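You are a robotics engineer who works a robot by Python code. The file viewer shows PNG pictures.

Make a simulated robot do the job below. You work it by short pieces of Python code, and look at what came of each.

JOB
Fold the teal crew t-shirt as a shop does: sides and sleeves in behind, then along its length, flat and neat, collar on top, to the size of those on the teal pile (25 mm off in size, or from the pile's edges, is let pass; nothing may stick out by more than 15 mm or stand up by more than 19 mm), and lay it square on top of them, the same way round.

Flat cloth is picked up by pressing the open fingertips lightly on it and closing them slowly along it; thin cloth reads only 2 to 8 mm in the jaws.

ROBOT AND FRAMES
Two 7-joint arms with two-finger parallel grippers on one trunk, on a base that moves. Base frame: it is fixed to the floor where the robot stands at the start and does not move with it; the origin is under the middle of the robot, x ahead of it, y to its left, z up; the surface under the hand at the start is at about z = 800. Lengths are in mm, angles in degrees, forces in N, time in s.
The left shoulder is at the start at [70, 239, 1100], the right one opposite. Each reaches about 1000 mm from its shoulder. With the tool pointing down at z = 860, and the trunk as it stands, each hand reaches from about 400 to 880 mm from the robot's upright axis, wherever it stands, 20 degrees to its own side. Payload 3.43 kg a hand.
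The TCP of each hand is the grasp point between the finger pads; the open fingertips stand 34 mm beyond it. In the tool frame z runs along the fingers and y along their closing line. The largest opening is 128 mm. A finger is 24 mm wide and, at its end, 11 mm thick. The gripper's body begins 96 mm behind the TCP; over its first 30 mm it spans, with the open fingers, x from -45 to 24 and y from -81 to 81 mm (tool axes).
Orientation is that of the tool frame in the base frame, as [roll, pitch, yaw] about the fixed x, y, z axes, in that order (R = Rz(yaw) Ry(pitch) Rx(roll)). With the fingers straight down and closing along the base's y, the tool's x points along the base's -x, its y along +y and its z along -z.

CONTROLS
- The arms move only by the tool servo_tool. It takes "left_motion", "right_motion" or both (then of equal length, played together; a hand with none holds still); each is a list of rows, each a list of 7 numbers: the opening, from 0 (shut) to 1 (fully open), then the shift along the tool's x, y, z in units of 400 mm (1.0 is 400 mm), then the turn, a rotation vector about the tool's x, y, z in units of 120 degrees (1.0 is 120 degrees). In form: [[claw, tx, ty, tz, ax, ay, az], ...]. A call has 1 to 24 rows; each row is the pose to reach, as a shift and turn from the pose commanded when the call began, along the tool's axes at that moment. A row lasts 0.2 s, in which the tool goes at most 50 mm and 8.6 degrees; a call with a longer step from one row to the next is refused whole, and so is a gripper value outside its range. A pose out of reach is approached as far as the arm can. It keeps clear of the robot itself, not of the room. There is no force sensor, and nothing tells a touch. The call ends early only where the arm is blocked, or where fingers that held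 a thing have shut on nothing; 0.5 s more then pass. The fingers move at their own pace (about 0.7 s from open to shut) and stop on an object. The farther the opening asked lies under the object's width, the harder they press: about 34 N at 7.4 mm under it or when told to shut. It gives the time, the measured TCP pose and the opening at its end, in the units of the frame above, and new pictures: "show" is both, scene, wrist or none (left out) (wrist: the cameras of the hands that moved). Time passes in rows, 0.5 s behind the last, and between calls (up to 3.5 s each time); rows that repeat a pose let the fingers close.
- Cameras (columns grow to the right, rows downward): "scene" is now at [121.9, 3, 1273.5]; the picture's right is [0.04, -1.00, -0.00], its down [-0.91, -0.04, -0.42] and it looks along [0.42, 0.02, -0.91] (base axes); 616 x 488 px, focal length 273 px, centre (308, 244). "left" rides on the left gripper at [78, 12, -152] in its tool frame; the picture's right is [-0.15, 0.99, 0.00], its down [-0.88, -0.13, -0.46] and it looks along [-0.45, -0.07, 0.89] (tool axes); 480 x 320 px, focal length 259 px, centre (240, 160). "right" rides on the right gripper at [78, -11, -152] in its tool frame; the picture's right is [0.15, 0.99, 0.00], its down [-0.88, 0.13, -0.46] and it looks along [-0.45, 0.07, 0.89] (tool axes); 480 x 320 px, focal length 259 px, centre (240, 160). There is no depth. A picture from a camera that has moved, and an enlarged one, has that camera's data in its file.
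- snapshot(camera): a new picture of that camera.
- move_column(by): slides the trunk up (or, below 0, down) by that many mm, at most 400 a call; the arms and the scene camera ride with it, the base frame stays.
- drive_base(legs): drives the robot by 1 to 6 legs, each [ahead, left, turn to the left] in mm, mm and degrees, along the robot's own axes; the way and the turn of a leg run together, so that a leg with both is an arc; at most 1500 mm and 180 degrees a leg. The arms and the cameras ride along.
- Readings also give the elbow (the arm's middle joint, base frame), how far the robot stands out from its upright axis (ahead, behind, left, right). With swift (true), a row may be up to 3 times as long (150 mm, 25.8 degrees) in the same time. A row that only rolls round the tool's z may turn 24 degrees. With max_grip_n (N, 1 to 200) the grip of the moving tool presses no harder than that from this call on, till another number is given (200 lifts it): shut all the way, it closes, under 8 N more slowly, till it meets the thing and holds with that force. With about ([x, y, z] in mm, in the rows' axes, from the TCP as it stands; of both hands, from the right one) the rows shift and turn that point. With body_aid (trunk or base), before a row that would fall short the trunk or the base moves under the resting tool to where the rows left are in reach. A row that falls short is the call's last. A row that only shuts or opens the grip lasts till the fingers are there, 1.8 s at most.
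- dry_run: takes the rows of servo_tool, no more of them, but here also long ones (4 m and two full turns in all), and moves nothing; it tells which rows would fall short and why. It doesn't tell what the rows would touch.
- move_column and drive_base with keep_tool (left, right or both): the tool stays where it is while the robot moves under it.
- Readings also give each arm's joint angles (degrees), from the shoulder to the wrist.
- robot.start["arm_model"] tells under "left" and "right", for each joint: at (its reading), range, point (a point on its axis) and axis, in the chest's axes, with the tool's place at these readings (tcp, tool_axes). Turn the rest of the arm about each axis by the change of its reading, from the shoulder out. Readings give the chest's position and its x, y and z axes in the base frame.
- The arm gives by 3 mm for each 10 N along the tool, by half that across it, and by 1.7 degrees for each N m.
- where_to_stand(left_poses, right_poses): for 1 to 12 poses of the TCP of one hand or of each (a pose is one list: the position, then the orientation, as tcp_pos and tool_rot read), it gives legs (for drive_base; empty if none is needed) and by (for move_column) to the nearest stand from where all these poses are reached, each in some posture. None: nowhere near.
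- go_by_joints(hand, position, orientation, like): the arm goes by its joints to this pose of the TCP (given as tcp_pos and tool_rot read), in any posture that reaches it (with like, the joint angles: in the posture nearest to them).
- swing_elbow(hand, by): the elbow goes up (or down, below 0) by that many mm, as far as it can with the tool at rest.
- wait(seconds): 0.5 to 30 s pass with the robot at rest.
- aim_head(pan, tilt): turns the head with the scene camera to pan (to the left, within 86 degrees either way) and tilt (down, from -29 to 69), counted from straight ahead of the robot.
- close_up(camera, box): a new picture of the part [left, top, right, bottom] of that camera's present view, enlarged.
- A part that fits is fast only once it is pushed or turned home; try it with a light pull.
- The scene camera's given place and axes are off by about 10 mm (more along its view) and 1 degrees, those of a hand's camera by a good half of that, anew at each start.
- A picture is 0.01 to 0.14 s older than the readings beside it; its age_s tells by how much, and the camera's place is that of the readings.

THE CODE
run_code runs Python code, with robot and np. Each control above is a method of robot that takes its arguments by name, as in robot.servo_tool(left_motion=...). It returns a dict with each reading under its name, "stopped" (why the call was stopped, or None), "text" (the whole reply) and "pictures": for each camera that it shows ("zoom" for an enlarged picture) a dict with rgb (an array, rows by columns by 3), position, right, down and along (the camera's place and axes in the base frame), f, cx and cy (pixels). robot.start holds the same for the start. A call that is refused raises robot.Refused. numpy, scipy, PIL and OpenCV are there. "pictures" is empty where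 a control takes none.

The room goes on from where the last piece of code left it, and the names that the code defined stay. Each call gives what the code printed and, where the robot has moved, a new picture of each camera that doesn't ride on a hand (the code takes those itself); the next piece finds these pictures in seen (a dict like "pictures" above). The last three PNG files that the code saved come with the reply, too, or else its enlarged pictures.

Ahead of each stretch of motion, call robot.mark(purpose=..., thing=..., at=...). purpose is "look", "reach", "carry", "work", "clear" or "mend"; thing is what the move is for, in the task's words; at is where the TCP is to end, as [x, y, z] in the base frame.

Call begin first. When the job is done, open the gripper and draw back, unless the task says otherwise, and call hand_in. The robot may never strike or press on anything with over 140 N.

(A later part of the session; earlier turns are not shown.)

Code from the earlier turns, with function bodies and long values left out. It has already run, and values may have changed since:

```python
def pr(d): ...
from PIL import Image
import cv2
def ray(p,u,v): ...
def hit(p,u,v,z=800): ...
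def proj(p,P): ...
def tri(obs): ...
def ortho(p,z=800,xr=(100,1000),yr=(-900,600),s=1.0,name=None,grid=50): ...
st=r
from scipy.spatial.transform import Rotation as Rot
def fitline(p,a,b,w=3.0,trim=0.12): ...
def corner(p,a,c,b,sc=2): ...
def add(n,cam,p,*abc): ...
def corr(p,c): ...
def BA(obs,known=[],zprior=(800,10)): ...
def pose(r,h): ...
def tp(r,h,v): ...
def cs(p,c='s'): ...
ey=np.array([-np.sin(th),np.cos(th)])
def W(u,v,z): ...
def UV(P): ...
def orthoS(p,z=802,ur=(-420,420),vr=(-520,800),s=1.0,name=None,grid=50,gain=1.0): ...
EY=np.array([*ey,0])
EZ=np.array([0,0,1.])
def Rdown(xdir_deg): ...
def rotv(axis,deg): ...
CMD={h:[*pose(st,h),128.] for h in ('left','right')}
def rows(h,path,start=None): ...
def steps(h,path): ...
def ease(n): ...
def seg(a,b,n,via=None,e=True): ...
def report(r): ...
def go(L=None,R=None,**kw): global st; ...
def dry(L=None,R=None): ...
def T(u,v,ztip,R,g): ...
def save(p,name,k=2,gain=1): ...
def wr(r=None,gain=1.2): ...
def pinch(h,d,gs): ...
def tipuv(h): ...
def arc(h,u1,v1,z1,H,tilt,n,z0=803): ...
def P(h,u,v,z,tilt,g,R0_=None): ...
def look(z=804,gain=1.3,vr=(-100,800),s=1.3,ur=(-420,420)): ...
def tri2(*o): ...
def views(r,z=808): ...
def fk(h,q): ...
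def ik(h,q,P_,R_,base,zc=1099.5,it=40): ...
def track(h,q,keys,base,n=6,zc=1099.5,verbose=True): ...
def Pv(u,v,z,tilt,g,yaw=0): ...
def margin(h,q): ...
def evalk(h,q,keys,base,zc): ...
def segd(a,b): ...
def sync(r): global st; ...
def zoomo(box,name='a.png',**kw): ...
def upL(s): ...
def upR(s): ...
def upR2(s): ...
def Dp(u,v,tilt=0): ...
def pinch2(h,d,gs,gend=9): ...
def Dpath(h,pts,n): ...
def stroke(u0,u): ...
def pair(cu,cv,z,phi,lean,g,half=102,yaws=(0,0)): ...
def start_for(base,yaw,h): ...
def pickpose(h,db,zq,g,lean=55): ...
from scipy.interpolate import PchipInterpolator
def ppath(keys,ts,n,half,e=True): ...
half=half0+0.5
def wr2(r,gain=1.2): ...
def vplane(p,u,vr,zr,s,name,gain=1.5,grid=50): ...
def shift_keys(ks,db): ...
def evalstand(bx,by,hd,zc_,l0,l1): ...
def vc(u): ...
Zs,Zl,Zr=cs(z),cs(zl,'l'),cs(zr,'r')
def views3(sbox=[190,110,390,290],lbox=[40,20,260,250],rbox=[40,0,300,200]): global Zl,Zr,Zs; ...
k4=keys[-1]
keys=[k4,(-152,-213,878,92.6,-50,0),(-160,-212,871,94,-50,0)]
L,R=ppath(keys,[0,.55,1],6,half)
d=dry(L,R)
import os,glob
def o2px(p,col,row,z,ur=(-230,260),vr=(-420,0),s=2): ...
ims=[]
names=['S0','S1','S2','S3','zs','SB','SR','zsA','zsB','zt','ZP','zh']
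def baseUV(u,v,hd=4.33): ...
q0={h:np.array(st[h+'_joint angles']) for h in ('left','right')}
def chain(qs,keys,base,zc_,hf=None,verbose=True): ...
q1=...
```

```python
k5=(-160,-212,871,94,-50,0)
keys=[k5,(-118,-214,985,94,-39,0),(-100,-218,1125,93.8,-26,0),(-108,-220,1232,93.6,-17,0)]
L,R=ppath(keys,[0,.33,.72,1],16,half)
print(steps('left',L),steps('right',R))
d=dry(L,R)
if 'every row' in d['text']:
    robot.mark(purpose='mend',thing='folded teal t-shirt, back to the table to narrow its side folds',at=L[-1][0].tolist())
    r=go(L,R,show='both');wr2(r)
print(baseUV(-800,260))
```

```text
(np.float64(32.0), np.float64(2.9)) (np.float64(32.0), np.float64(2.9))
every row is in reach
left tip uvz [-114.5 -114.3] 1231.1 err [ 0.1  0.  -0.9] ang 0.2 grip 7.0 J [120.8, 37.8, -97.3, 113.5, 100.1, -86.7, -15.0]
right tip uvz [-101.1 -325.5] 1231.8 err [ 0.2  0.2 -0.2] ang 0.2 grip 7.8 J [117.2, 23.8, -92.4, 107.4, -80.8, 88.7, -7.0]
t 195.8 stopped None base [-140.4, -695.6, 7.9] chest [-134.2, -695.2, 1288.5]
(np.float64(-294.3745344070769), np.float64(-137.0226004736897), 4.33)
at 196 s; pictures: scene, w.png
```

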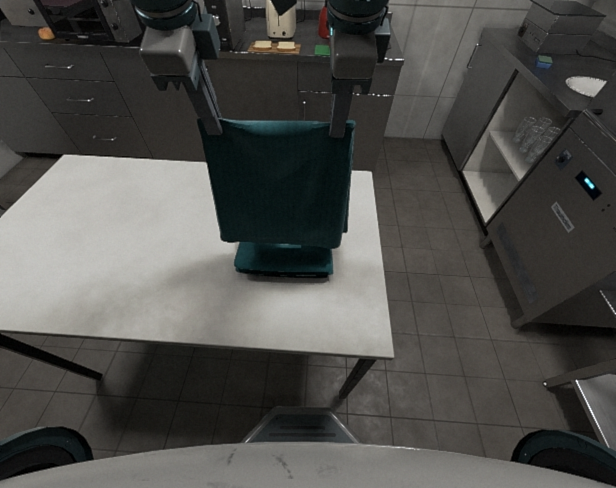

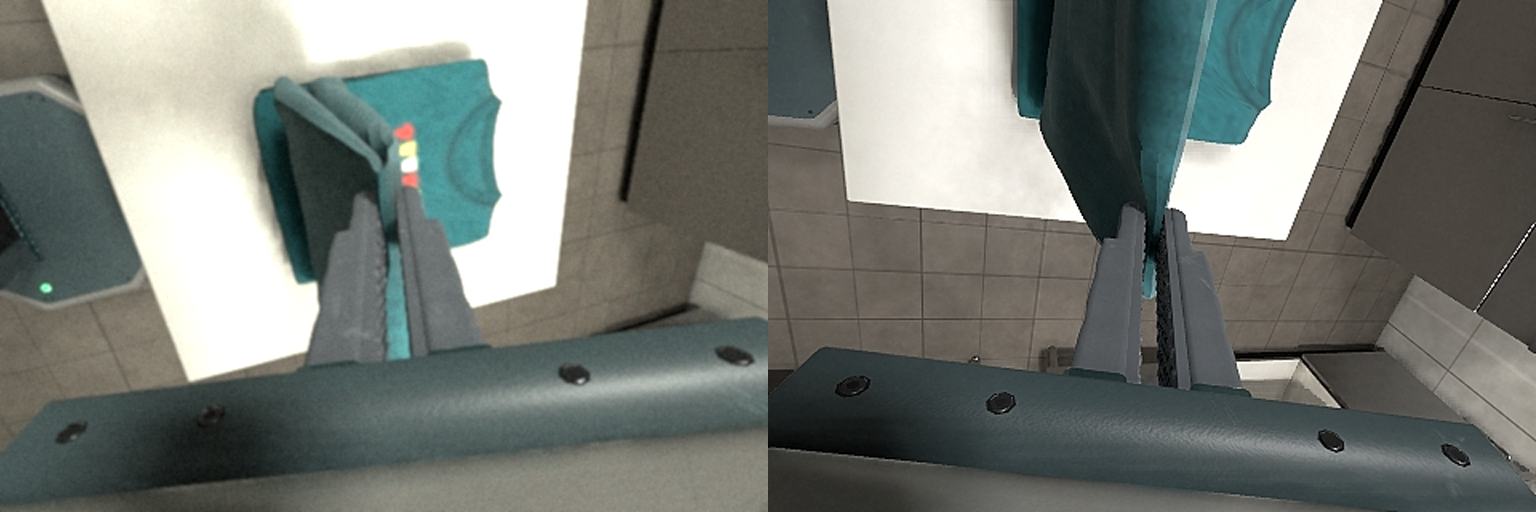

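```python
robot.mark(purpose='mend',thing='folded teal t-shirt, back to the table to narrow its side folds',at=[280,-40,1265])
r=robot.drive_base(legs=[[-95,520,-3.4]]);print(r['text'])
sync(r)
tl=np.array(tipuv('left'));tr=np.array(tipuv('right'));c1=(tl+tr)/2;ph1=np.degrees(np.arctan2(*(tl-tr)[[1,0]]));print(c1,ph1,np.linalg.norm(tl-tr)/2,UV(np.array([*r['robot x, y, heading'][:2],0])))
VC=210
keys=[(-350,VC,1200,90,-8,0),(-425,VC,1130,90,-3,0),(-420,VC,1078,90,0,0),(-330,VC,1045,90,4,0),(-200,VC,950,90,10,0),(-78,VC,825,90,15,0)]
ps=[pair(*k,half=half) for k in keys]
d=dry([p[0] for p in ps],[p[1] for p in ps])
```

```text
time_s: 200.5
left_tcp_pos: [281.9, -4.1, 1263.8]
left_tool_rot: [162.8, 0.1, 93.6]
left_grip_width: 7.0
left_joint angles: [120.8, 37.8, -97.3, 113.5, 100.1, -86.8, -14.9]
left_elbow: [70.0, 299.0, 1469.0]
right_tcp_pos: [294.4, -215.3, 1264.3]
right_tool_rot: [163.0, 0.0, 93.7]
right_grip_width: 7.8
right_joint angles: [117.2, 23.8, -92.4, 107.5, -80.8, 88.7, -7.0]
right_elbow: [170.0, -556.0, 1473.0]
trunk travel left (down, up): [-769.0, 171.0]
robot x, y, heading: [-282.2, -200.0, 3.3]
stands out: [610.0, 300.0, 550.0, 440.0]
chest position: [-276.5, -196.6, 1288.6]
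chest axes: [[0.9984, 0.0572, -0.0041], [-0.0572, 0.9984, -0.0012], [0.0041, 0.0014, 1.0]]
head pan, tilt: [0.0, 52.0]
[-207.07897763  243.11648307 1231.55311173] 89.02632519064197 105.74825676469537 [-792.61506156  196.28316688]
every row is in reach
at 201 s; pictures: scene
```

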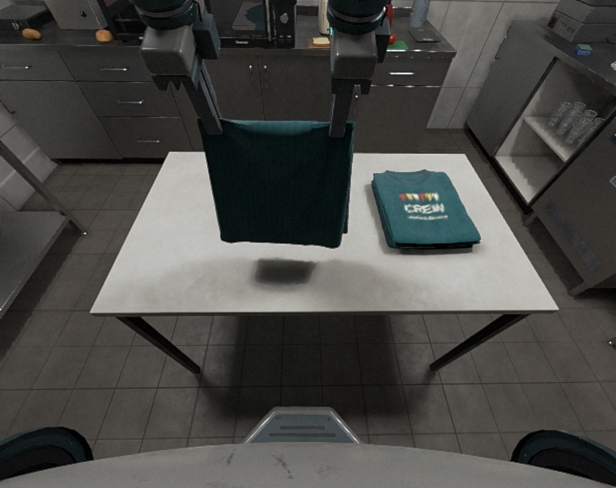

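```python
VC=215
k0=(*c1,ph1,-17,0)
keys=[k0,(-335,225,1205,88.7,-8,0),(-394,VC,1140,88.5,-3,0),(-388,VC,1090,88.5,0,0)]
L,R=ppath(keys,[0,.48,.82,1],12,half,e=True)
keys2=[keys[-1],(-320,VC,1056,88.5,4,0),(-195,VC,950,88.5,10,0),(-105,VC,856,88.5,15,0)]
print(steps('left',L),steps('right',R))
d=dry(L,R)
if 'every row' in d['text']:
    robot.mark(purpose='mend',thing='teal t-shirt, laid face down to narrow its side folds',at=pair(-78,VC,825,88.5,15,0,half)[0][0].tolist())
    r=go(L,R,show='none')
    L,R=ppath(keys2,[0,.2,.65,1],17,half);print(steps('left',L),steps('right',R))
    d=dry(L,R)
    if 'every row' in d['text']:
        r=go(L,R,show='both');wr2(r)
        z=robot.close_up(camera='scene',box=[210,200,390,340])['pictures']['zoom'];save(z,'z.png',2,1.6)
```

```text
(np.float64(30.5), np.float64(1.9)) (np.float64(30.8), np.float64(1.9))
every row is in reach
left tip uvz [-385.   321.4] 1090.3 err [0.2 0.3 0.3] ang 0.2 grip 7.0 J [111.7, 35.6, -100.9, 136.5, 103.6, -79.2, 7.5]
right tip uvz [-390.4  108.5] 1089.5 err [ 0.4 -0.5 -0.5] ang 0.1 grip 7.8 J [107.6, 28.3, -95.9, 133.6, -77.1, 81.4, 13.9]
t 205.1 stopped None base [-282.2, -200.1, 3.3] chest [-276.7, -197.8, 1289.3]
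(np.float64(29.9), np.float64(1.1)) (np.float64(29.9), np.float64(1.1))
every row is in reach
left tip uvz [-102.3  321.2] 855.8 err [ 0.   0.1 -0.2] ang 0.3 grip 7.0 J [83.2, 14.5, -107.2, 55.0, 104.9, -82.4, -52.2]
right tip uvz [-107.   108.3] 856.1 err [ 0.8 -0.8  0.1] ang 0.2 grip 7.8 J [81.0, 8.9, -102.4, 51.2, -78.2, 84.5, -48.6]
t 209.7 stopped None base [-282.2, -200.0, 3.3] chest [-274.6, -197.8, 1288.5]
at 210 s; pictures: scene, w.png, z.png
```

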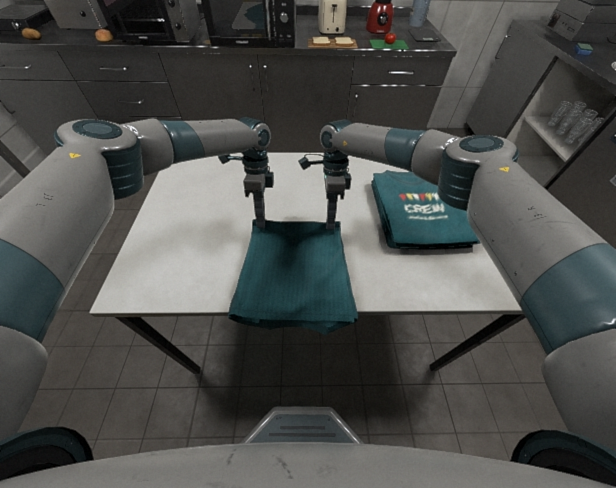

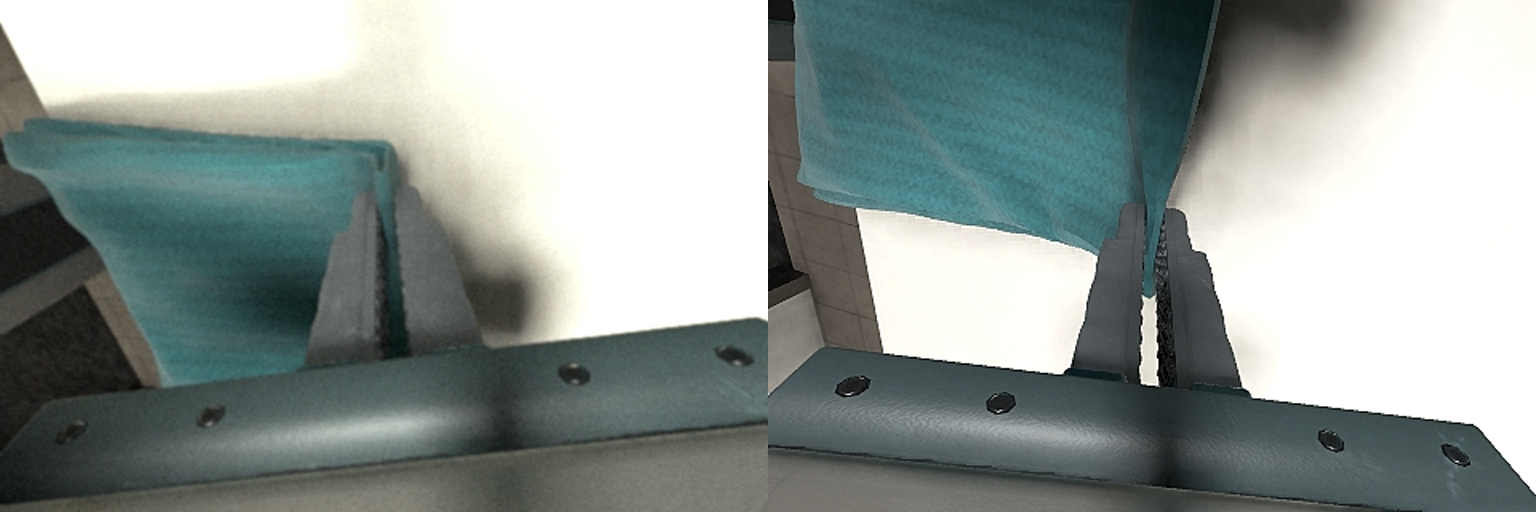

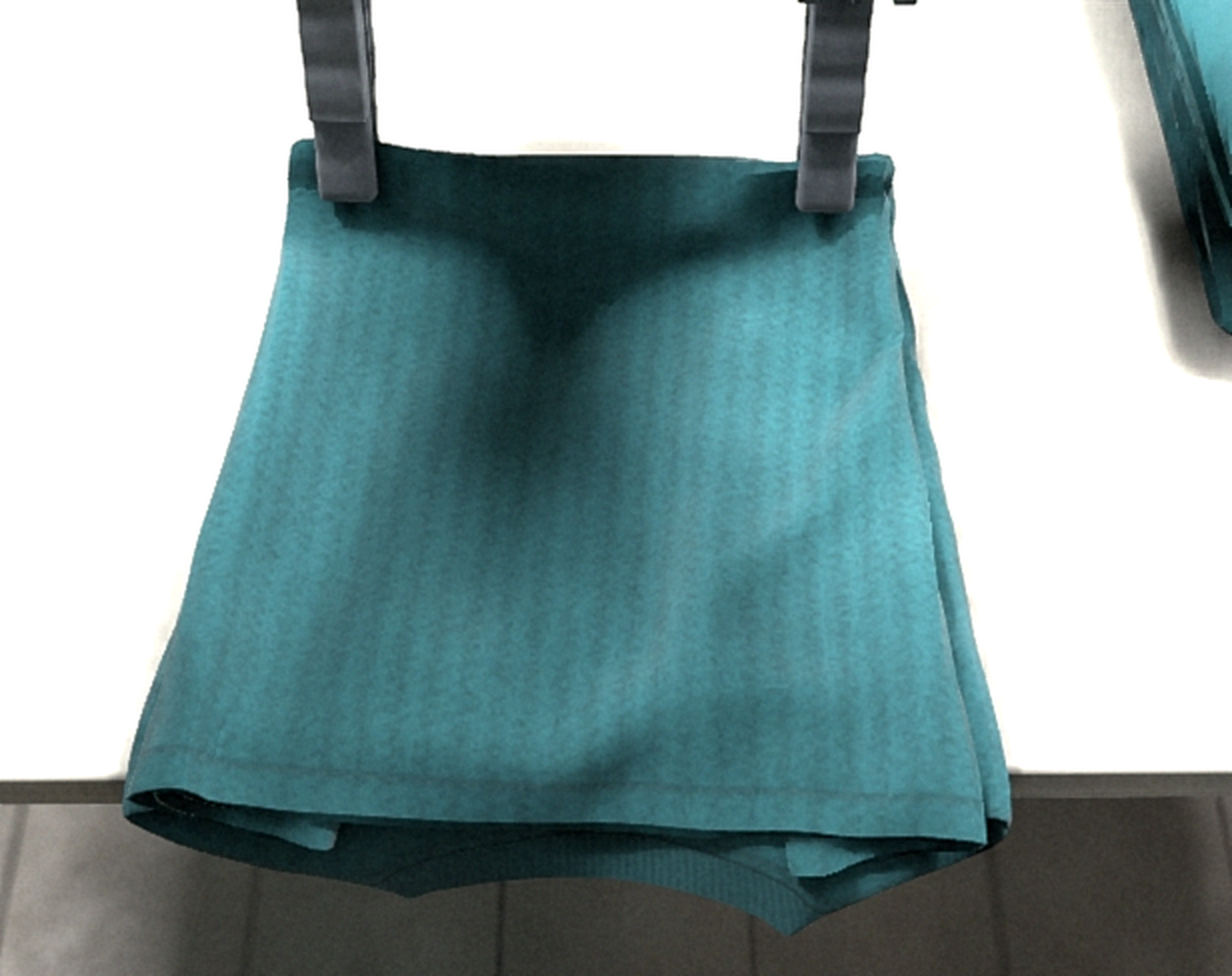

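```python
Zs=cs(z)
orthoS(Zs,z=820,ur=(-480,-40),vr=(10,420),s=2.2,name='a.png',gain=1.6)
z2=robot.close_up(camera='scene',box=[220,295,370,345])['pictures']['zoom'];save(z2,'z.png',2,2.2)
zl=robot.close_up(camera='left',box=[0,50,160,200])['pictures']['zoom'];save(zl,'b.png',2,1.4)
print(UV(np.array(Zs['position'])),Zs['position'])
```

```text
[-655.27648443  197.52824599] [-145.34742767 -188.38929654 1492.05932335]
at 210 s; pictures: a.png, z.png, b.png
```

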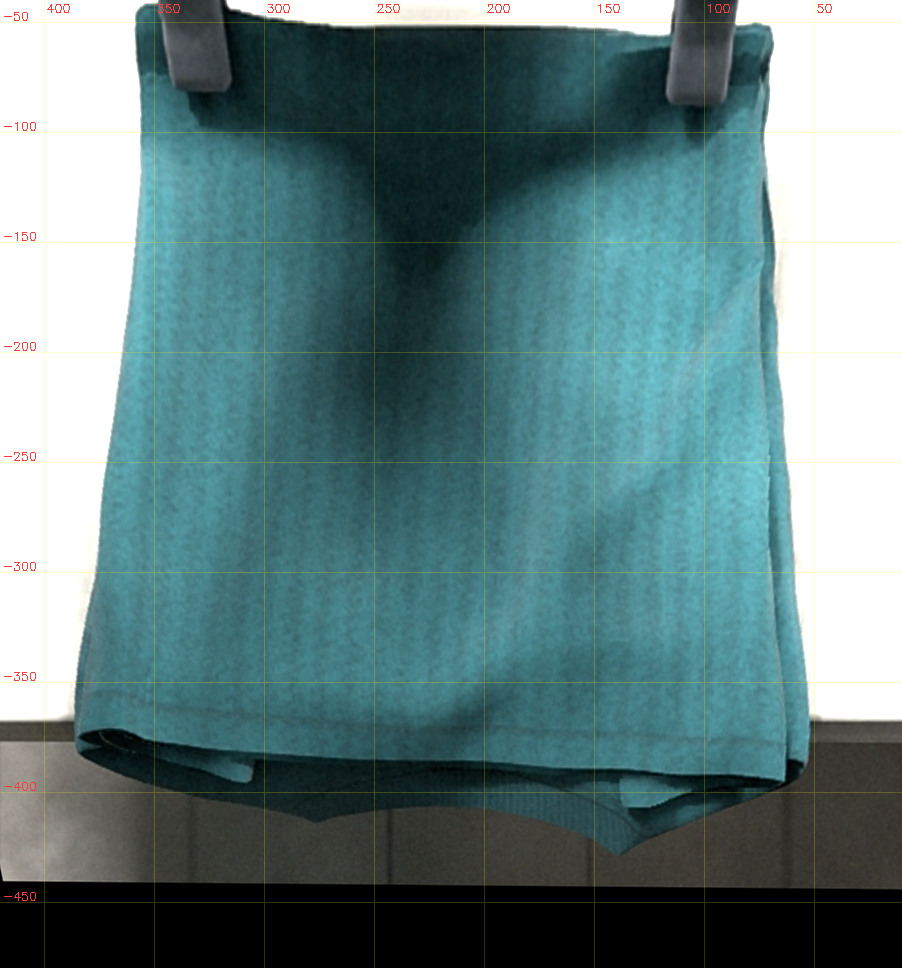

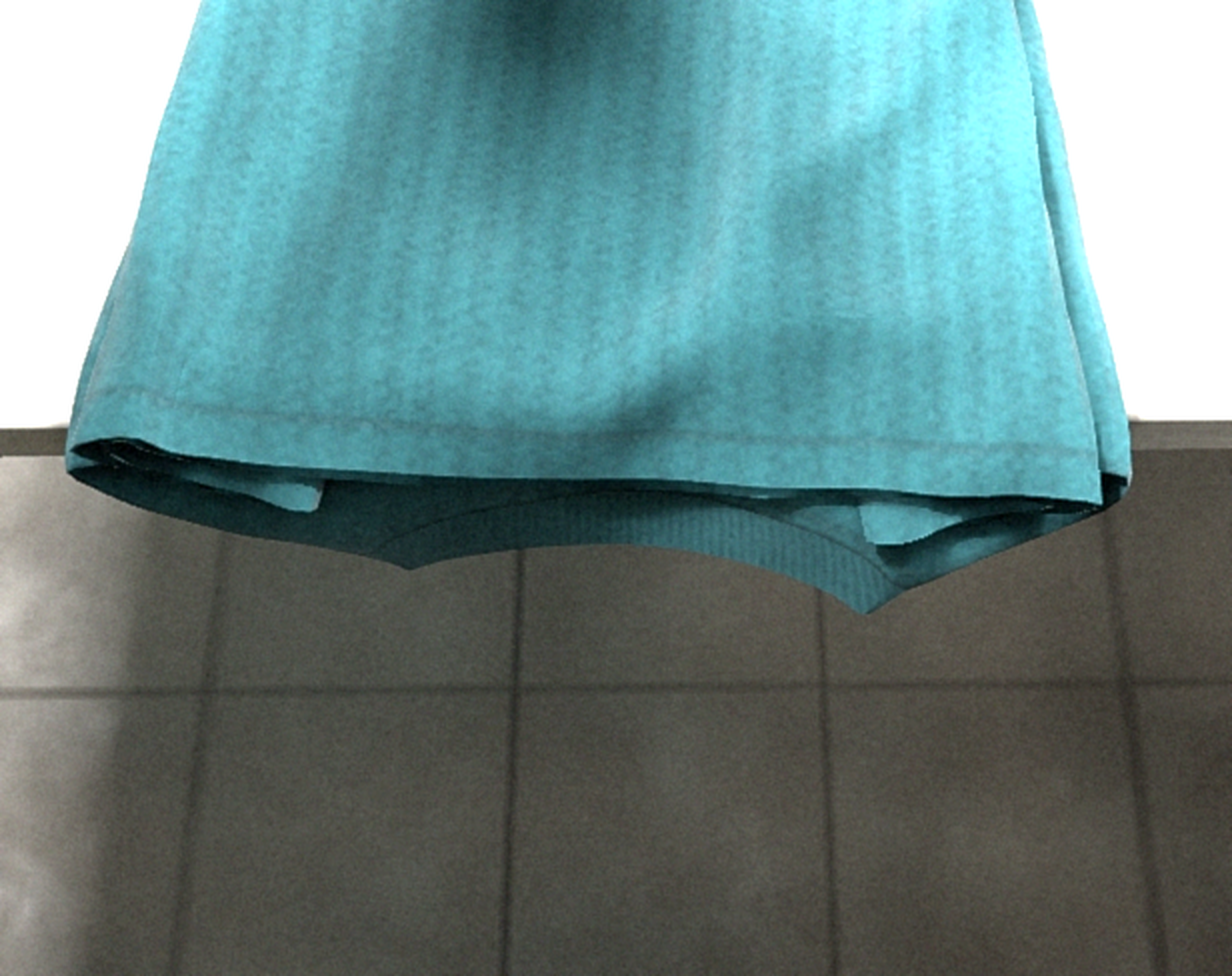

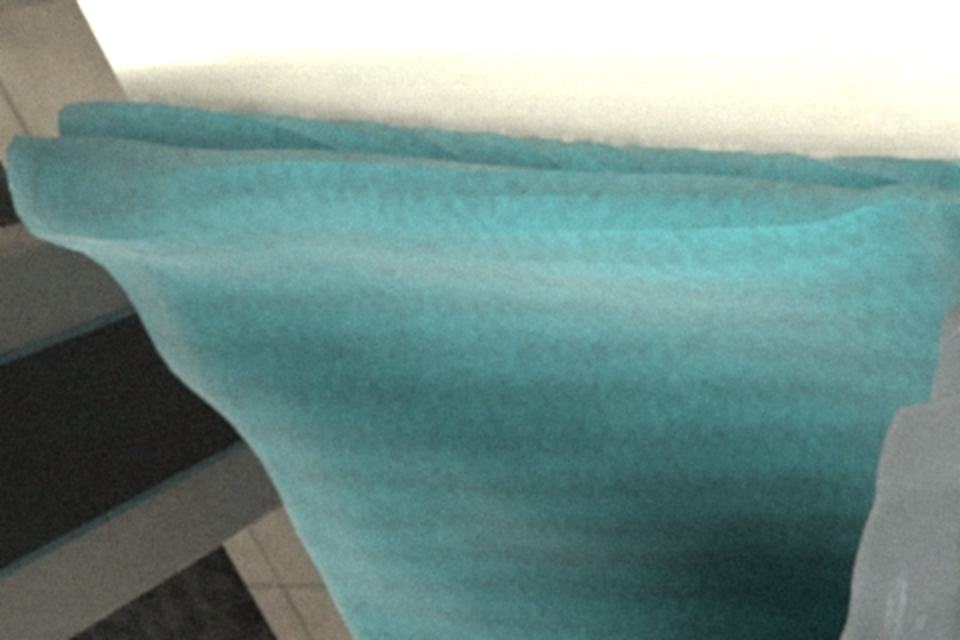

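```python
q0={h:np.array(st[h+'_joint angles']) for h in ('left','right')}
def M(h,u,v,z,lean,g,dyaw=0):
    # mirrored hands: closing along u, cameras outward; lean<0: fingers point +u
    R_=rotv(EZ,dyaw)@rotv(EY,lean)@Rdown(90 if h=='left' else -90)
    return T(u,v,z,R_,g)
print(np.abs(M('left',0,0,900,-40,0)[1]-pair(0,0,900,90,-40,0)[0][1]).max())
def ev(h,q,keys,bu,zc_,bv=196):
    q,w,m,pts=evalk(h,np.array(q,float),[M(h,*k) for k in keys],baseUV(bu,bv,3.3),zc_);return q,w,m
for bu in (-793,-850):
  for zc_ in (1289,1200):
    for lean in (-50,-60,-70):
        q,w,m=ev('left',q0['left'],[(-105,321,856,15,0),(-250,322,920,-20,0),(-400,325,840,lean,40),(-362,325,822,lean,40)],bu,zc_)
        q2,w2,m2=ev('right',q,[(-400,118,840,lean,40),(-362,118,822,lean,40)],bu,zc_)
        print(bu,zc_,lean,'L',q.round(),w,m.min(),'R',q2.round(),w2,m2.min())
for bu in (-520,-560):
  for zc_ in (1289,1200,1120):
    for lean in (0,15,30):
        q,w,m=ev('left',q0['left'],[(100,321,1000,-10,0),(295,322,815,lean,0)],bu,zc_)
        print(bu,zc_,lean,'L',q.round(),w,m.min())
```

```text
3.469446951953614e-17
-793 1289 -50 L [  68.   20. -139.  137.   -2. -112.   45.] 0.3 0.0 R [  76.    1. -146.  133.   14. -110.   63.] 7.8 0.0
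-793 1289 -60 L [  52.   27. -128.  133.  -24. -115.   27.] 0.3 0.0 R [  48.   21. -121.  130.  -23. -115.   20.] 0.1 0.0
-793 1289 -70 L [  45.   28. -126.  128.  -40. -115.   21.] 0.3 0.0 R [  43.   21. -122.  124.  -38. -115.   17.] 0.0 0.0
-793 1200 -50 L [  85.    6. -147.  144.   17. -114.   66.] 66.9 0.0 R [  89.   -4. -143.  144.   27. -110.   71.] 35.0 0.0
-793 1200 -60 L [  81.   11. -147.  144.    5. -115.   59.] 80.1 0.0 R [  88.  -12. -147.  142.   28. -115.   79.] 38.7 0.0
-793 1200 -70 L [  39.   33. -111.  142.  -45. -115.    1.] 111.9 0.0 R [  36.   25. -106.  138.  -44. -115.   -5.] 0.2 0.0
-850 1289 -50 L [ 24. -23. -90.   2. -51. -73.  46.] 384.6 0.0 R [ 25. -23. -90.   2. -49. -72.  40.] 350.2 0.0
-850 1289 -60 L [  19.  -22. -109.    2.  -48.  -81.   61.] 367.0 0.0 R [ 20. -23. -90.   2. -66. -79.  55.] 315.4 0.0
-850 1289 -70 L [  17.  -17. -114.    2.  -52.  -87.   70.] 363.3 0.0 R [ 18. -23. -90.   2. -75. -85.  62.] 283.0 0.0
-850 1200 -50 L [  83.   22. -134.  144.   11. -106.   44.] 36.9 0.0 R [  70.   21. -115.  139.   10. -111.   27.] 5.0 0.0
-850 1200 -60 L [  84.   11. -147.  142.    6. -115.   59.] 34.0 0.0 R [  88.   -2. -146.  137.   17. -113.   66.] 14.2 0.0
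-850 1200 -70 L [  55.   31. -119.  138.  -31. -115.   15.] 15.4 0.0 R [  50.   24. -112.  134.  -30. -115.    9.] 0.2 0.0
-520 1289 0 L [  75.   -3. -105.   10.  101.  -72.  -76.] 9.6 8.0
-520 1289 15 L [  76.   -2. -106.   12.  105.  -81.  -76.] 64.1 8.0
-520 1289 30 L [  76.   -3. -106.    7.  108.  -90.  -79.] 119.7 5.0
-520 1200 0 L [  84.    3. -105.   25.  101.  -78.  -67.] 0.2 23.0
-520 1200 15 L [  82.   -4. -105.    7.  106.  -89.  -79.] 50.4 5.0
-520 1200 30 L [  81.   -4. -106.    5.  110.  -98.  -80.] 105.5 3.0
-520 1120 0 L [  91.    6. -104.   32.  102.  -83.  -64.] 0.1 29.0
-520 1120 15 L [  88.   -2. -105.   11.  107.  -95.  -76.] 43.6 9.0
-520 1120 30 L [  87.   -5. -109.    3.  114. -105.  -80.] 98.2 1.0
-560 1289 0 L [  76.   -4. -104.    8.  100.  -70.  -77.] 40.2 6.0
-560 1289 15 L [  75.   -6. -104.    2.  104.  -80.  -83.] 94.3 0.0
-560 1289 30 L [  76.   -4. -105.    4.  107.  -87.  -81.] 151.0 2.0
-560 1200 0 L [  82.   -3. -103.   10.  101.  -77.  -76.] 25.8 8.0
-560 1200 15 L [  83.   -1. -104.   12.  105.  -86.  -76.] 80.9 8.0
-560 1200 30 L [  83.    1. -105.   16.  108.  -93.  -74.] 135.7 8.0
-560 1120 0 L [  88.   -3. -103.   10.  102.  -84.  -76.] 19.7 8.0
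-560 1120 15 L [  88.   -2. -104.   11.  106.  -92.  -76.] 74.7 8.0
-560 1120 30 L [  87.   -6. -107.    2.  111. -101.  -82.] 129.1 0.0
at 210 s; pictures: none, as the robot has not moved
```

```python
k0=keys2[-1]
ks=[(-97,VC,843,88.5,16,0),(-91,VC,832,88.5,17,0),(-89,VC,828,88.5,17,0),(-89,VC,828,88.5,17,18),(-88,VC,830,88.5,17,30),(-85,VC,842,88.5,16,36),(-84,VC,865,88.5,13,40),(-92,VC,895,88.7,8,40),(-110,VC,922,89,2,40),(-135,VC,940,89.5,-4,40),(-155,VC,948,90,-8,40)]
ps=[pair(*k,half=half) for k in ks];L=[p[0] for p in ps];R=[p[1] for p in ps]
print(steps('left',L),steps('right',R));d=dry(L,R)
if 'every row' in d['text']:
    robot.mark(purpose='clear',thing='fold end of the teal t-shirt',at=L[-1][0].tolist())
    r=go(L,R,show='both');wr2(r)
    z=robot.close_up(camera='scene',box=[210,200,390,340])['pictures']['zoom'];save(z,'z.png',2,1.6)
q0={h:np.array(st[h+'_joint angles']) for h in ('left','right')}
for bu in (-850,-890,-930):
    for lean in (-55,-70):
        q,w,m=ev('left',q0['left'],[(bu+640,321,948,-8,0),(-330,322,910,-30,0),(-400,325,840,lean,40),(-362,325,822,lean,40)],bu,1289)
        q2,w2,m2=ev('right',q,[(-400,118,840,lean,40),(-362,118,822,lean,40)],bu,1289)
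        print(bu,lean,'L',q.round(),w,m.min(),'R',q2.round(),w2,m2.min())
```

```text
(np.float64(35.1), np.float64(6.0)) (np.float64(34.4), np.float64(6.0))
every row is in reach
left tip uvz [-155.   320.8] 947.7 err [ 0.  -0.3 -0.3] ang 0.2 grip 40.0 J [97.7, 29.4, -112.2, 102.1, 84.5, -68.6, -15.1]
right tip uvz [-155.   108.2] 947.8 err [ 0.  -0.9 -0.2] ang 0.3 grip 39.6 J [94.4, 23.6, -107.3, 98.5, -96.5, 71.7, -14.3]
t 213.3 stopped None base [-282.2, -200.1, 3.3] chest [-275.2, -197.8, 1287.7]
-850 -55 L [  72.   19. -141.  131.   -3. -106.   47.] 0.3 1.0 R [  69.   13. -134.  127.    1. -107.   42.] 0.3 0.0
-850 -70 L [  59.   23. -137.  124.  -25. -115.   36.] 0.3 0.0 R [  58.   16. -132.  121.  -22. -115.   33.] 0.1 0.0
-890 -55 L [  71.   25. -134.  127.   -4.  -99.   39.] 0.3 9.0 R [  71.   16. -131.  123.    1. -100.   39.] 0.3 7.0
-890 -70 L [  68.   17. -144.  121.  -15. -112.   48.] 0.3 1.0 R [  70.    7. -144.  117.   -7. -113.   51.] 0.3 0.0
-930 -55 L [  73.   26. -130.  123.   -2.  -92.   36.] 0.3 14.0 R [  72.   18. -128.  119.    2.  -94.   35.] 0.2 14.0
-930 -70 L [  67.   22. -137.  117.  -17. -104.   42.] 0.3 6.0 R [  69.   11. -138.  114.  -10. -105.   45.] 0.3 3.0
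at 213 s; pictures: scene, w.png, z.png
```

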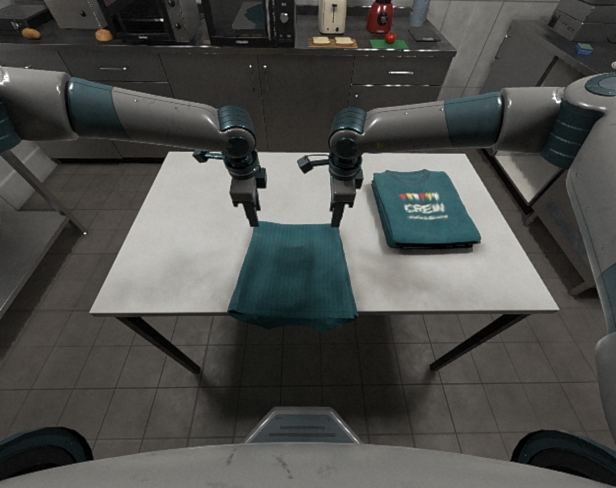

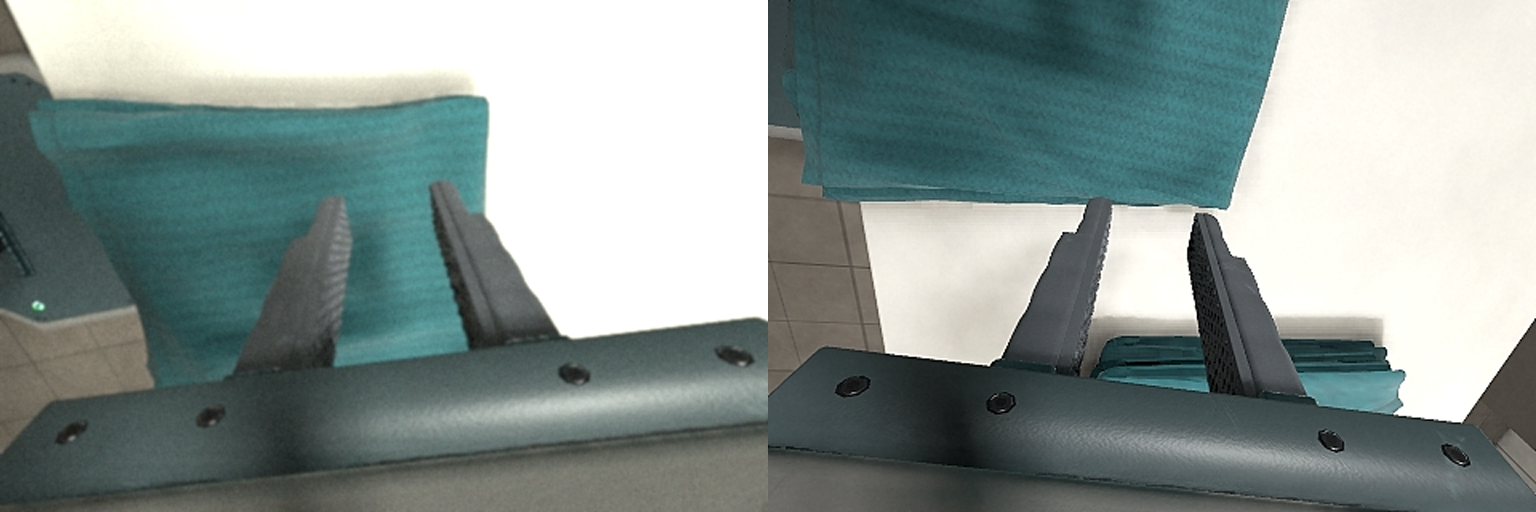

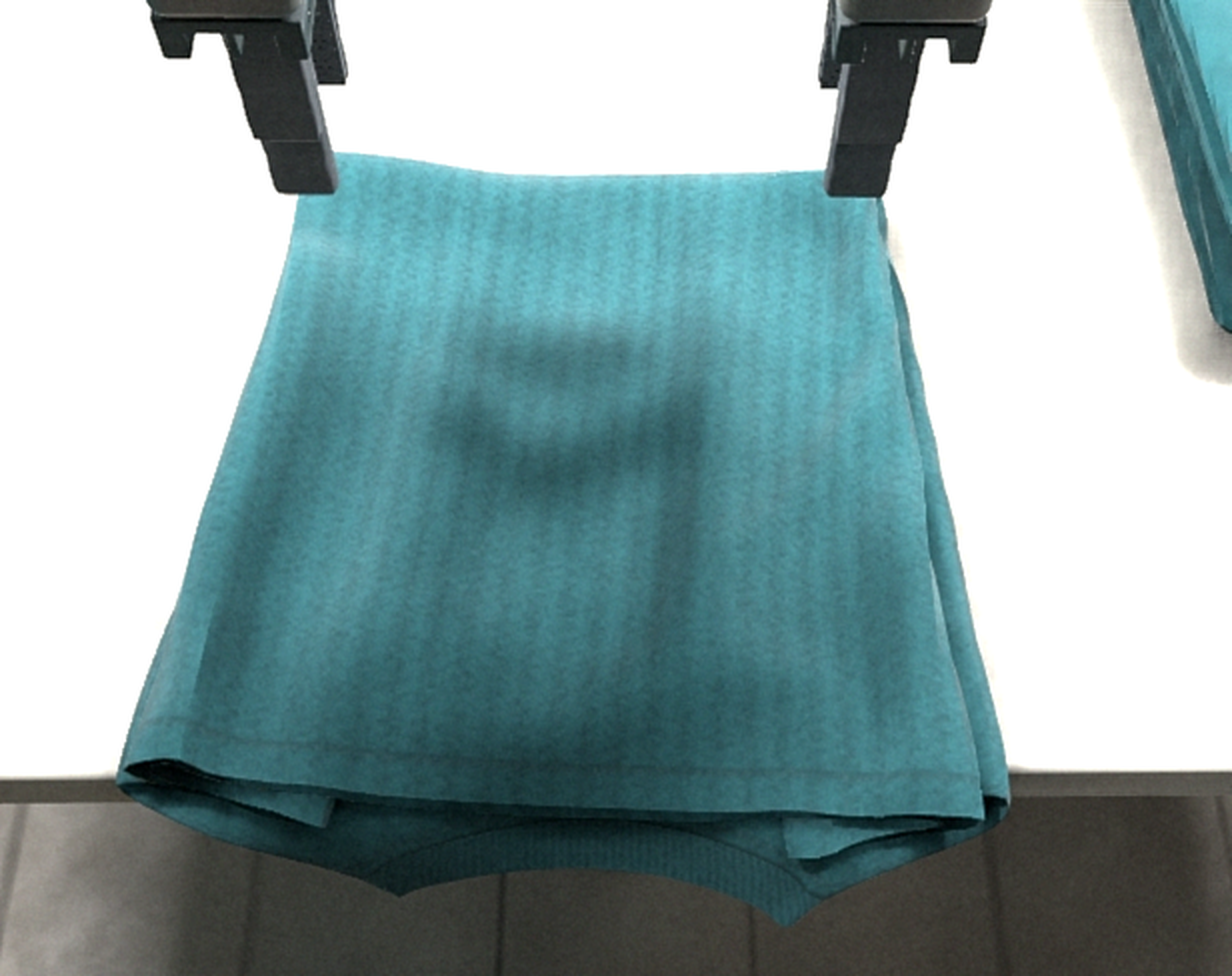

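```python
Zs0=cs(robot.close_up(camera='scene',box=[220,285,370,345])['pictures']['zoom'])
robot.mark(purpose='mend',thing='hem of the teal t-shirt, to open the length fold',at=M('left',-405,322,868,-50,40)[0].tolist())
r=robot.drive_base(legs=[[-112,0,0]]);sync(r);print(r['robot x, y, heading'],UV(np.array([*r['robot x, y, heading'][:2],0])),tipuv('left'),tipuv('right'))
gl=M('left',-412,322,868,-50,40);gr=M('right',-412,118,872,-50,40)
L=seg(CMD['left'],gl,11,via=(CMD['left'][0]+gl[0])/2+[-15,0,25]);print(steps('left',L));d=dry(L)
if 'every row' in d['text']:
    r=go(L)
    rpy=Rot.from_matrix(gr[1]).as_euler('xyz',degrees=True)
    ql=np.array(r['left_joint angles']);q2,w2,m2=ev('right',ql,[(-412,118,872,-50,40)],-903,1289);print(q2.round(),w2,m2)
    print(gr[0],rpy)
```

```text
[-395.1, -205.9, 3.6] [-905.63827035  198.92405202] (np.float64(-267.2428056675064), np.float64(327.1779972076532), np.float64(947.1147786471171)) (np.float64(-265.8245269697421), np.float64(114.66090869621611), np.float64(947.2228834236663))
(np.float64(23.6), np.float64(5.2))
every row is in reach
left tip uvz [-412.6  322.4] 868.8 err [-0.7  0.4  0.7] ang 0.1 grip 40.0 J [74.4, 24.3, -130.1, 138.9, 4.4, -105.7, 37.7]
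right tip uvz [-266.8  114.6] 948.1 err [-1.  -0.1  0.9] ang 0.1 grip 39.6 J [94.4, 23.5, -107.2, 98.3, -96.4, 71.7, -14.5]
t 218.0 stopped None base [-395.1, -205.8, 3.6] chest [-388.2, -204.4, 1288.1]
[  74.   17. -127.  134.   10. -106.   38.] 0.2 [ 96.  40.  20.  10. 154.   9. 134.]
[  77.26796109 -251.2894268   893.85477873] [-130.      0.    -85.67]
at 218 s; pictures: scene, 282_zoom.png
```

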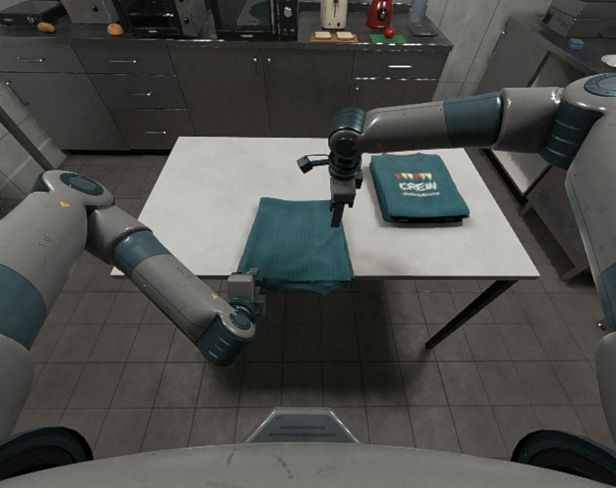

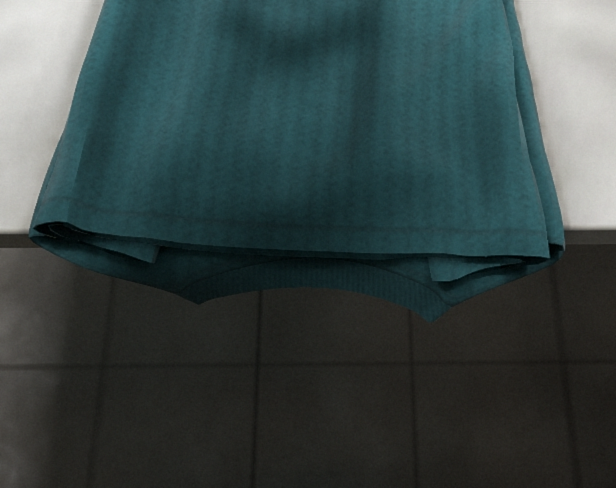

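```python
gr=M('right',-425,118,905,-48,40)
q2,w2,m2=ev('right',ql,[(-425,118,905,-48,40)],-905,1289,199)
qa=np.array(st['right_joint angles']);bx,by,hd=st['robot x, y, heading'];Bm=rotv(EZ,hd)
for s in np.linspace(0,1,9):
    p,R_,ax,pt=fk('right',qa*(1-s)+q2*s);p=Bm@p+np.array(st['chest position']);R_=Bm@R_
    t=p+34*R_[:,2];print(round(s,2),UV(t).round(),round(t[2]),R_[:,2].round(2))
rpy=Rot.from_matrix(gr[1]).as_euler('xyz',degrees=True)
robot.mark(purpose='mend',thing='hem of the teal t-shirt, to open the length fold',at=gr[0].tolist())
try:
    r=robot.go_by_joints(hand='right',position=gr[0].tolist(),orientation=rpy.tolist(),like=q2.tolist())
    st=r;p,R_=pose(r,'right');CMD['right']=[p,R_,40];report(r)
    zl=robot.close_up(camera='left',box=[40,40,300,240])['pictures']['zoom'];save(zl,'a.png',2,1.5)
    zr=robot.close_up(camera='right',box=[180,40,440,240])['pictures']['zoom'];save(zr,'b.png',2,1.8)
    z=robot.close_up(camera='scene',box=[230,250,370,310])['pictures']['zoom'];save(z,'z.png',2,2.2)
except robot.Refused as e: print(e)
```

```text
0.0 [-268.  114.] 954 [ 0.15  0.02 -0.99]
0.12 [-358.  234.] 942 [-0.09  0.4  -0.91]
0.25 [-428.  327.] 976 [-0.23  0.7  -0.68]
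0.38 [-454.  385.] 1026 [-0.19  0.89 -0.41]
0.5 [-437.  405.] 1053 [ 0.01  0.97 -0.23]
0.62 [-402.  385.] 1040 [ 0.3   0.93 -0.23]
0.75 [-378.  326.] 990 [ 0.56  0.74 -0.37]
0.88 [-385.  233.] 933 [ 0.7   0.44 -0.56]
1.0 [-419.  120.] 904 [ 0.74  0.06 -0.67]
left tip uvz [-412.6  322.4] 868.6 err [-0.7  0.4  0.5] ang 0.1 grip 40.0 J [74.4, 24.4, -130.1, 138.8, 4.4, -105.6, 37.7]
right tip uvz [-425.   118.4] 905.1 err [0. 0. 0.] ang 0.0 grip 39.6 J [74.6, 18.4, -120.9, 140.9, 14.3, -110.6, 35.0]
t 223.4 stopped None base [-395.1, -205.9, 3.6] chest [-388.9, -204.6, 1287.9]
at 223 s; pictures: scene, a.png, b.png, z.png
```

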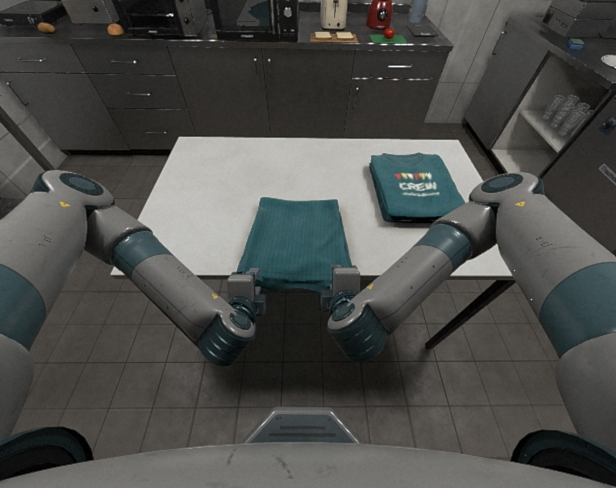

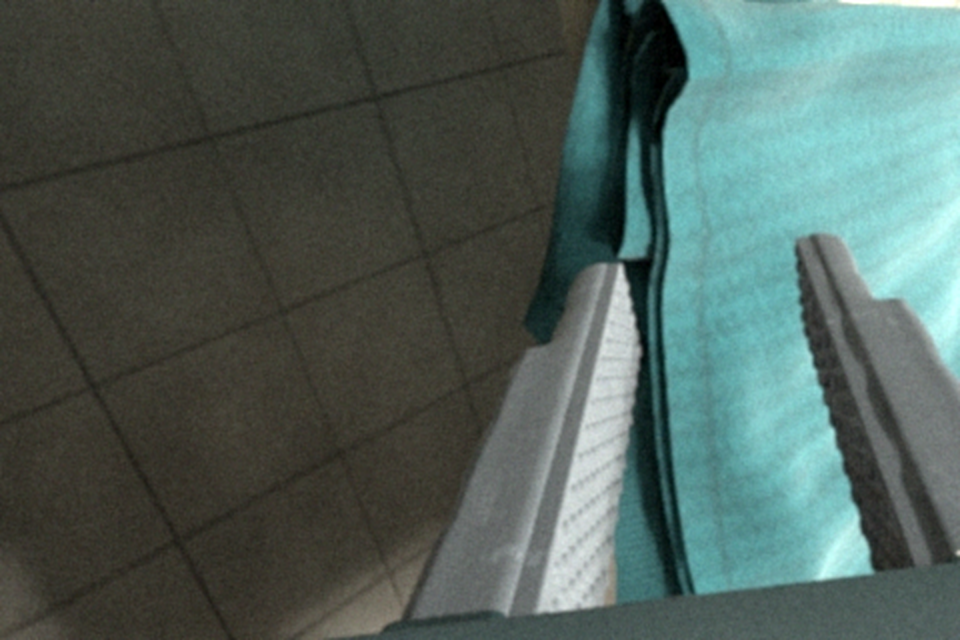

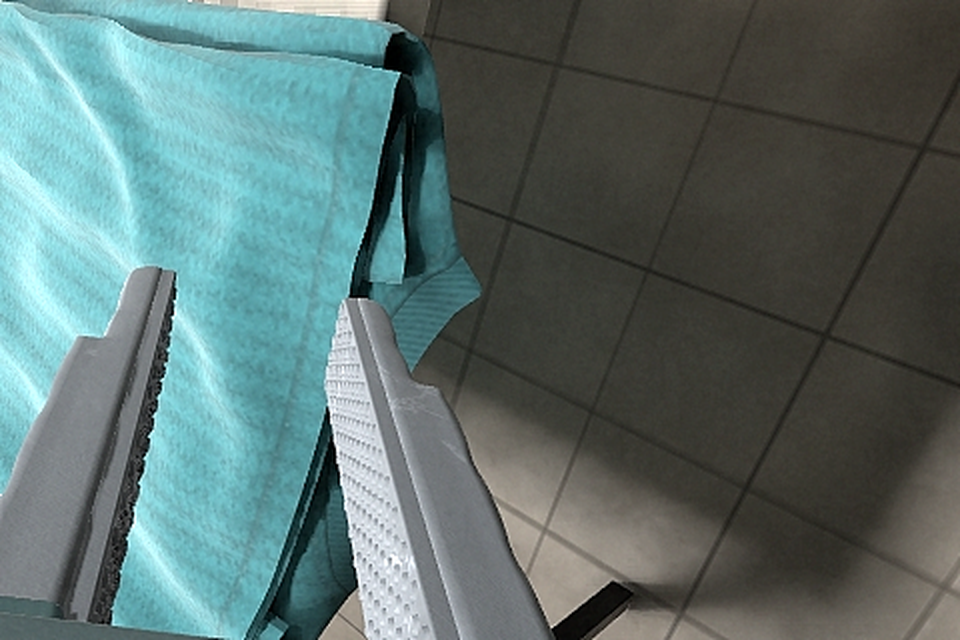

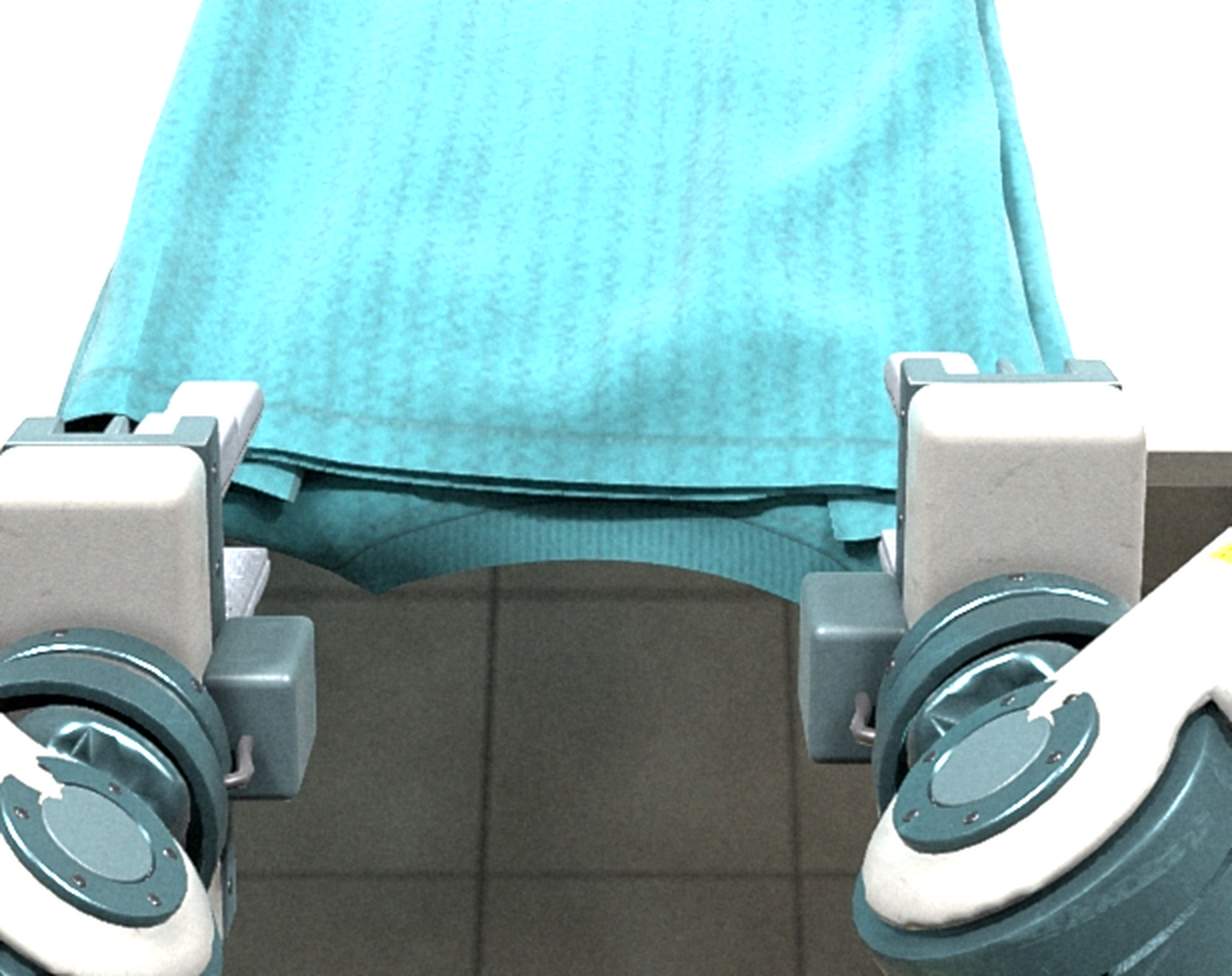

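```python
Zs,Zl,Zr=cs(z),cs(zl,'l'),cs(zr,'r')
print('flap L',tri2((Zs,290,501),(Zl,618,259),(Zs0,306,526)),tri2((Zs,290,501),(Zl,618,259)))
print('flap R',tri2((Zs,835,541),(Zr,403,282),(Zs0,870,562)),tri2((Zs,835,541),(Zr,403,282)))
print('neck L',tri2((Zs,378,594),(Zl,525,322),(Zs0,400,606)))
print('neck R',tri2((Zr,481,290),(Zs0,860,642)))
print('hem R corner',tri2((Zr,400,73),(Zs0,1096,514)))
print('hem L ridge',tri2((Zl,688,75),(Zs0,128,447)))
def atv(p,x,y,v):
    o,d=ray(p,x/2,y/2);t=(v-UV(o)[1])/np.dot(d[:2],ey[:2]);X=o+t*d;return UV(X).round(1),round(X[2],1)
def cross(p1,pts1,p2,pts2):
    # intersect two image curves of the same edge: for each point of curve 1 the best match on curve 2
    c2=np.vstack([np.linspace(a,b,60) for a,b in zip(pts2,pts2[1:])])
    for x,y in pts1:
        best=min(((np.abs(np.array(tri([(p1,x/2,y/2),(p2,a/2,b/2)])[1])).sum(),a,b) for a,b in c2))
        print('   ',tri2((p1,x,y),(p2,best[1],best[2]))[:2],round(best[0],1))
print('L panel edge');cross(Zl,[(663,150),(668,230),(663,300)],Zs0,[(128,447),(200,468),(320,490),(480,498),(700,502)])
print('L collar edge');cross(Zl,[(572,90),(560,170),(545,260)],Zs0,[(60,476),(120,512),(220,552),(370,588),(400,606)])
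print('R panel edge');cross(Zr,[(380,150),(362,240),(352,290)],Zs0,[(700,502),(860,506),(1000,514),(1096,516)])
print('R collar edge');cross(Zr,[(441,110),(449,170),(457,245)],Zs0,[(900,610),(1000,572),(1080,536),(1128,510)])
```

```text
flap L (array([-380.3,  313.1]), np.float64(801.6), [array([0.2, 0. ]), array([ 0.2, -0.2]), array([-0. ,  0.2])]) (array([-380.6,  313.1]), np.float64(801.8), [array([0.1, 0.2]), array([ 0.2, -0.1])])
flap R (array([-390.7,  134.3]), np.float64(795.3), [array([ 1.6, -0.7]), array([0.8, 0.5]), array([-1.3, -0.3])]) (array([-389.4,  135. ]), np.float64(793.3), [array([ 0.2, -1. ]), array([0.8, 0.4])])
neck L (array([-389.7,  287.4]), np.float64(755.4), [array([ 0.6, -0.4]), array([-0.2,  0. ]), array([-0.6,  0.2])])
neck R (array([-406.3,  135.4]), np.float64(766.7), [array([0.5, 0.4]), array([ 0.3, -0.8])])
hem R corner (array([-383.6,   63.1]), np.float64(815.9), [array([0.3, 0.4]), array([ 0.3, -0.4])])
hem L ridge (array([-366. ,  365.6]), np.float64(830.1), [array([ 0.4, -0.8]), array([0.6, 0.5])])
L panel edge
    (array([-367.2,  344.4]), np.float64(816.5)) 0.4
    (array([-372.3,  321.3]), np.float64(817.9)) 0.5
    (array([-372.7,  297.1]), np.float64(810.5)) 0.4
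L collar edge
    (array([-375.2,  363.9]), np.float64(790.4)) 0.0
    (array([-382.7,  341.6]), np.float64(785.8)) 0.6
    (array([-384.9,  310.8]), np.float64(769.7)) 0.0
R panel edge
    (array([-385.5,   86.6]), np.float64(820.1)) 0.0
    (array([-380.1,  119.9]), np.float64(812.0)) 0.4
    (array([-376.8,  141. ]), np.float64(806.9)) 0.4
R collar edge
    (array([-385.6,   73.5]), np.float64(792.2)) 0.4
    (array([-392.5,   92.3]), np.float64(788.6)) 0.0
    (array([-399.7,  117.9]), np.float64(782.1)) 0.0
at 223 s; pictures: none, as the robot has not moved
```

```python
def LP(h,u,v,z,lean,g):
    # pose from the lower (near) pad's tip
    a=np.radians(-lean);return M(h,u+np.cos(a)*g/2,v,z+np.sin(a)*g/2,lean,g)
def spl(h,keys,ts,n,fn=None,e=True):
    fn=fn or M
    f=PchipInterpolator(ts,np.array(keys,float));ss=ease(n) if e else np.arange(1,n+1)/n
    return [fn(h,*f(min(s,1)*ts[-1])) for s in ss]
def curLP(h,lean):
    u,v,zz=tipuv(h);g=CMD[h][2];a=np.radians(-lean);return (u-np.cos(a)*g/2,v,zz-np.sin(a)*g/2,lean,g)
kl=[curLP('left',-50),(-404,326,812,-60,46),(-391,326,796,-62,46),(-373,326,794,-62,46)]
kr=[curLP('right',-48),(-413,121,810,-60,48),(-401,121,790,-62,48),(-380,121,789,-62,48)]
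L=spl('left',kl,[0,.42,.7,1],12,LP);R=spl('right',kr,[0,.48,.74,1],12,LP)
print(steps('left',L),steps('right',R));d=dry(L,R)
def wz(gl=1.6,gr=1.9,bl=[130,60,330,193],br=[150,60,350,193]):
    global Zl,Zr
    a=robot.close_up(camera='left',box=bl)['pictures']['zoom'];b=robot.close_up(camera='right',box=br)['pictures']['zoom']
    save(a,'a.png',2,gl);save(b,'b.png',2,gr);Zl,Zr=cs(a,'l'),cs(b,'r')
if 'every row' in d['text']:
    robot.mark(purpose='mend',thing='hem of the teal t-shirt, to open the length fold',at=L[-1][0].tolist())
    r=go(L,R);wz()
```

```text
(np.float64(10.0), np.float64(2.3)) (np.float64(16.9), np.float64(2.5))
every row is in reach
left tip uvz [-363.1  326.5] 815.1 err [-1.   0.3  0.7] ang 0.2 grip 45.9 J [57.4, 30.4, -120.5, 123.4, -19.2, -99.1, 25.2]
right tip uvz [-369.2  120.6] 810.3 err [-0.4 -0.4  0. ] ang 0.1 grip 46.6 J [57.3, 21.9, -120.6, 119.8, -15.9, -102.3, 25.3]
t 226.3 stopped None base [-395.1, -205.9, 3.6] chest [-389.2, -204.5, 1287.9]
at 226 s; pictures: scene, a.png, b.png
```

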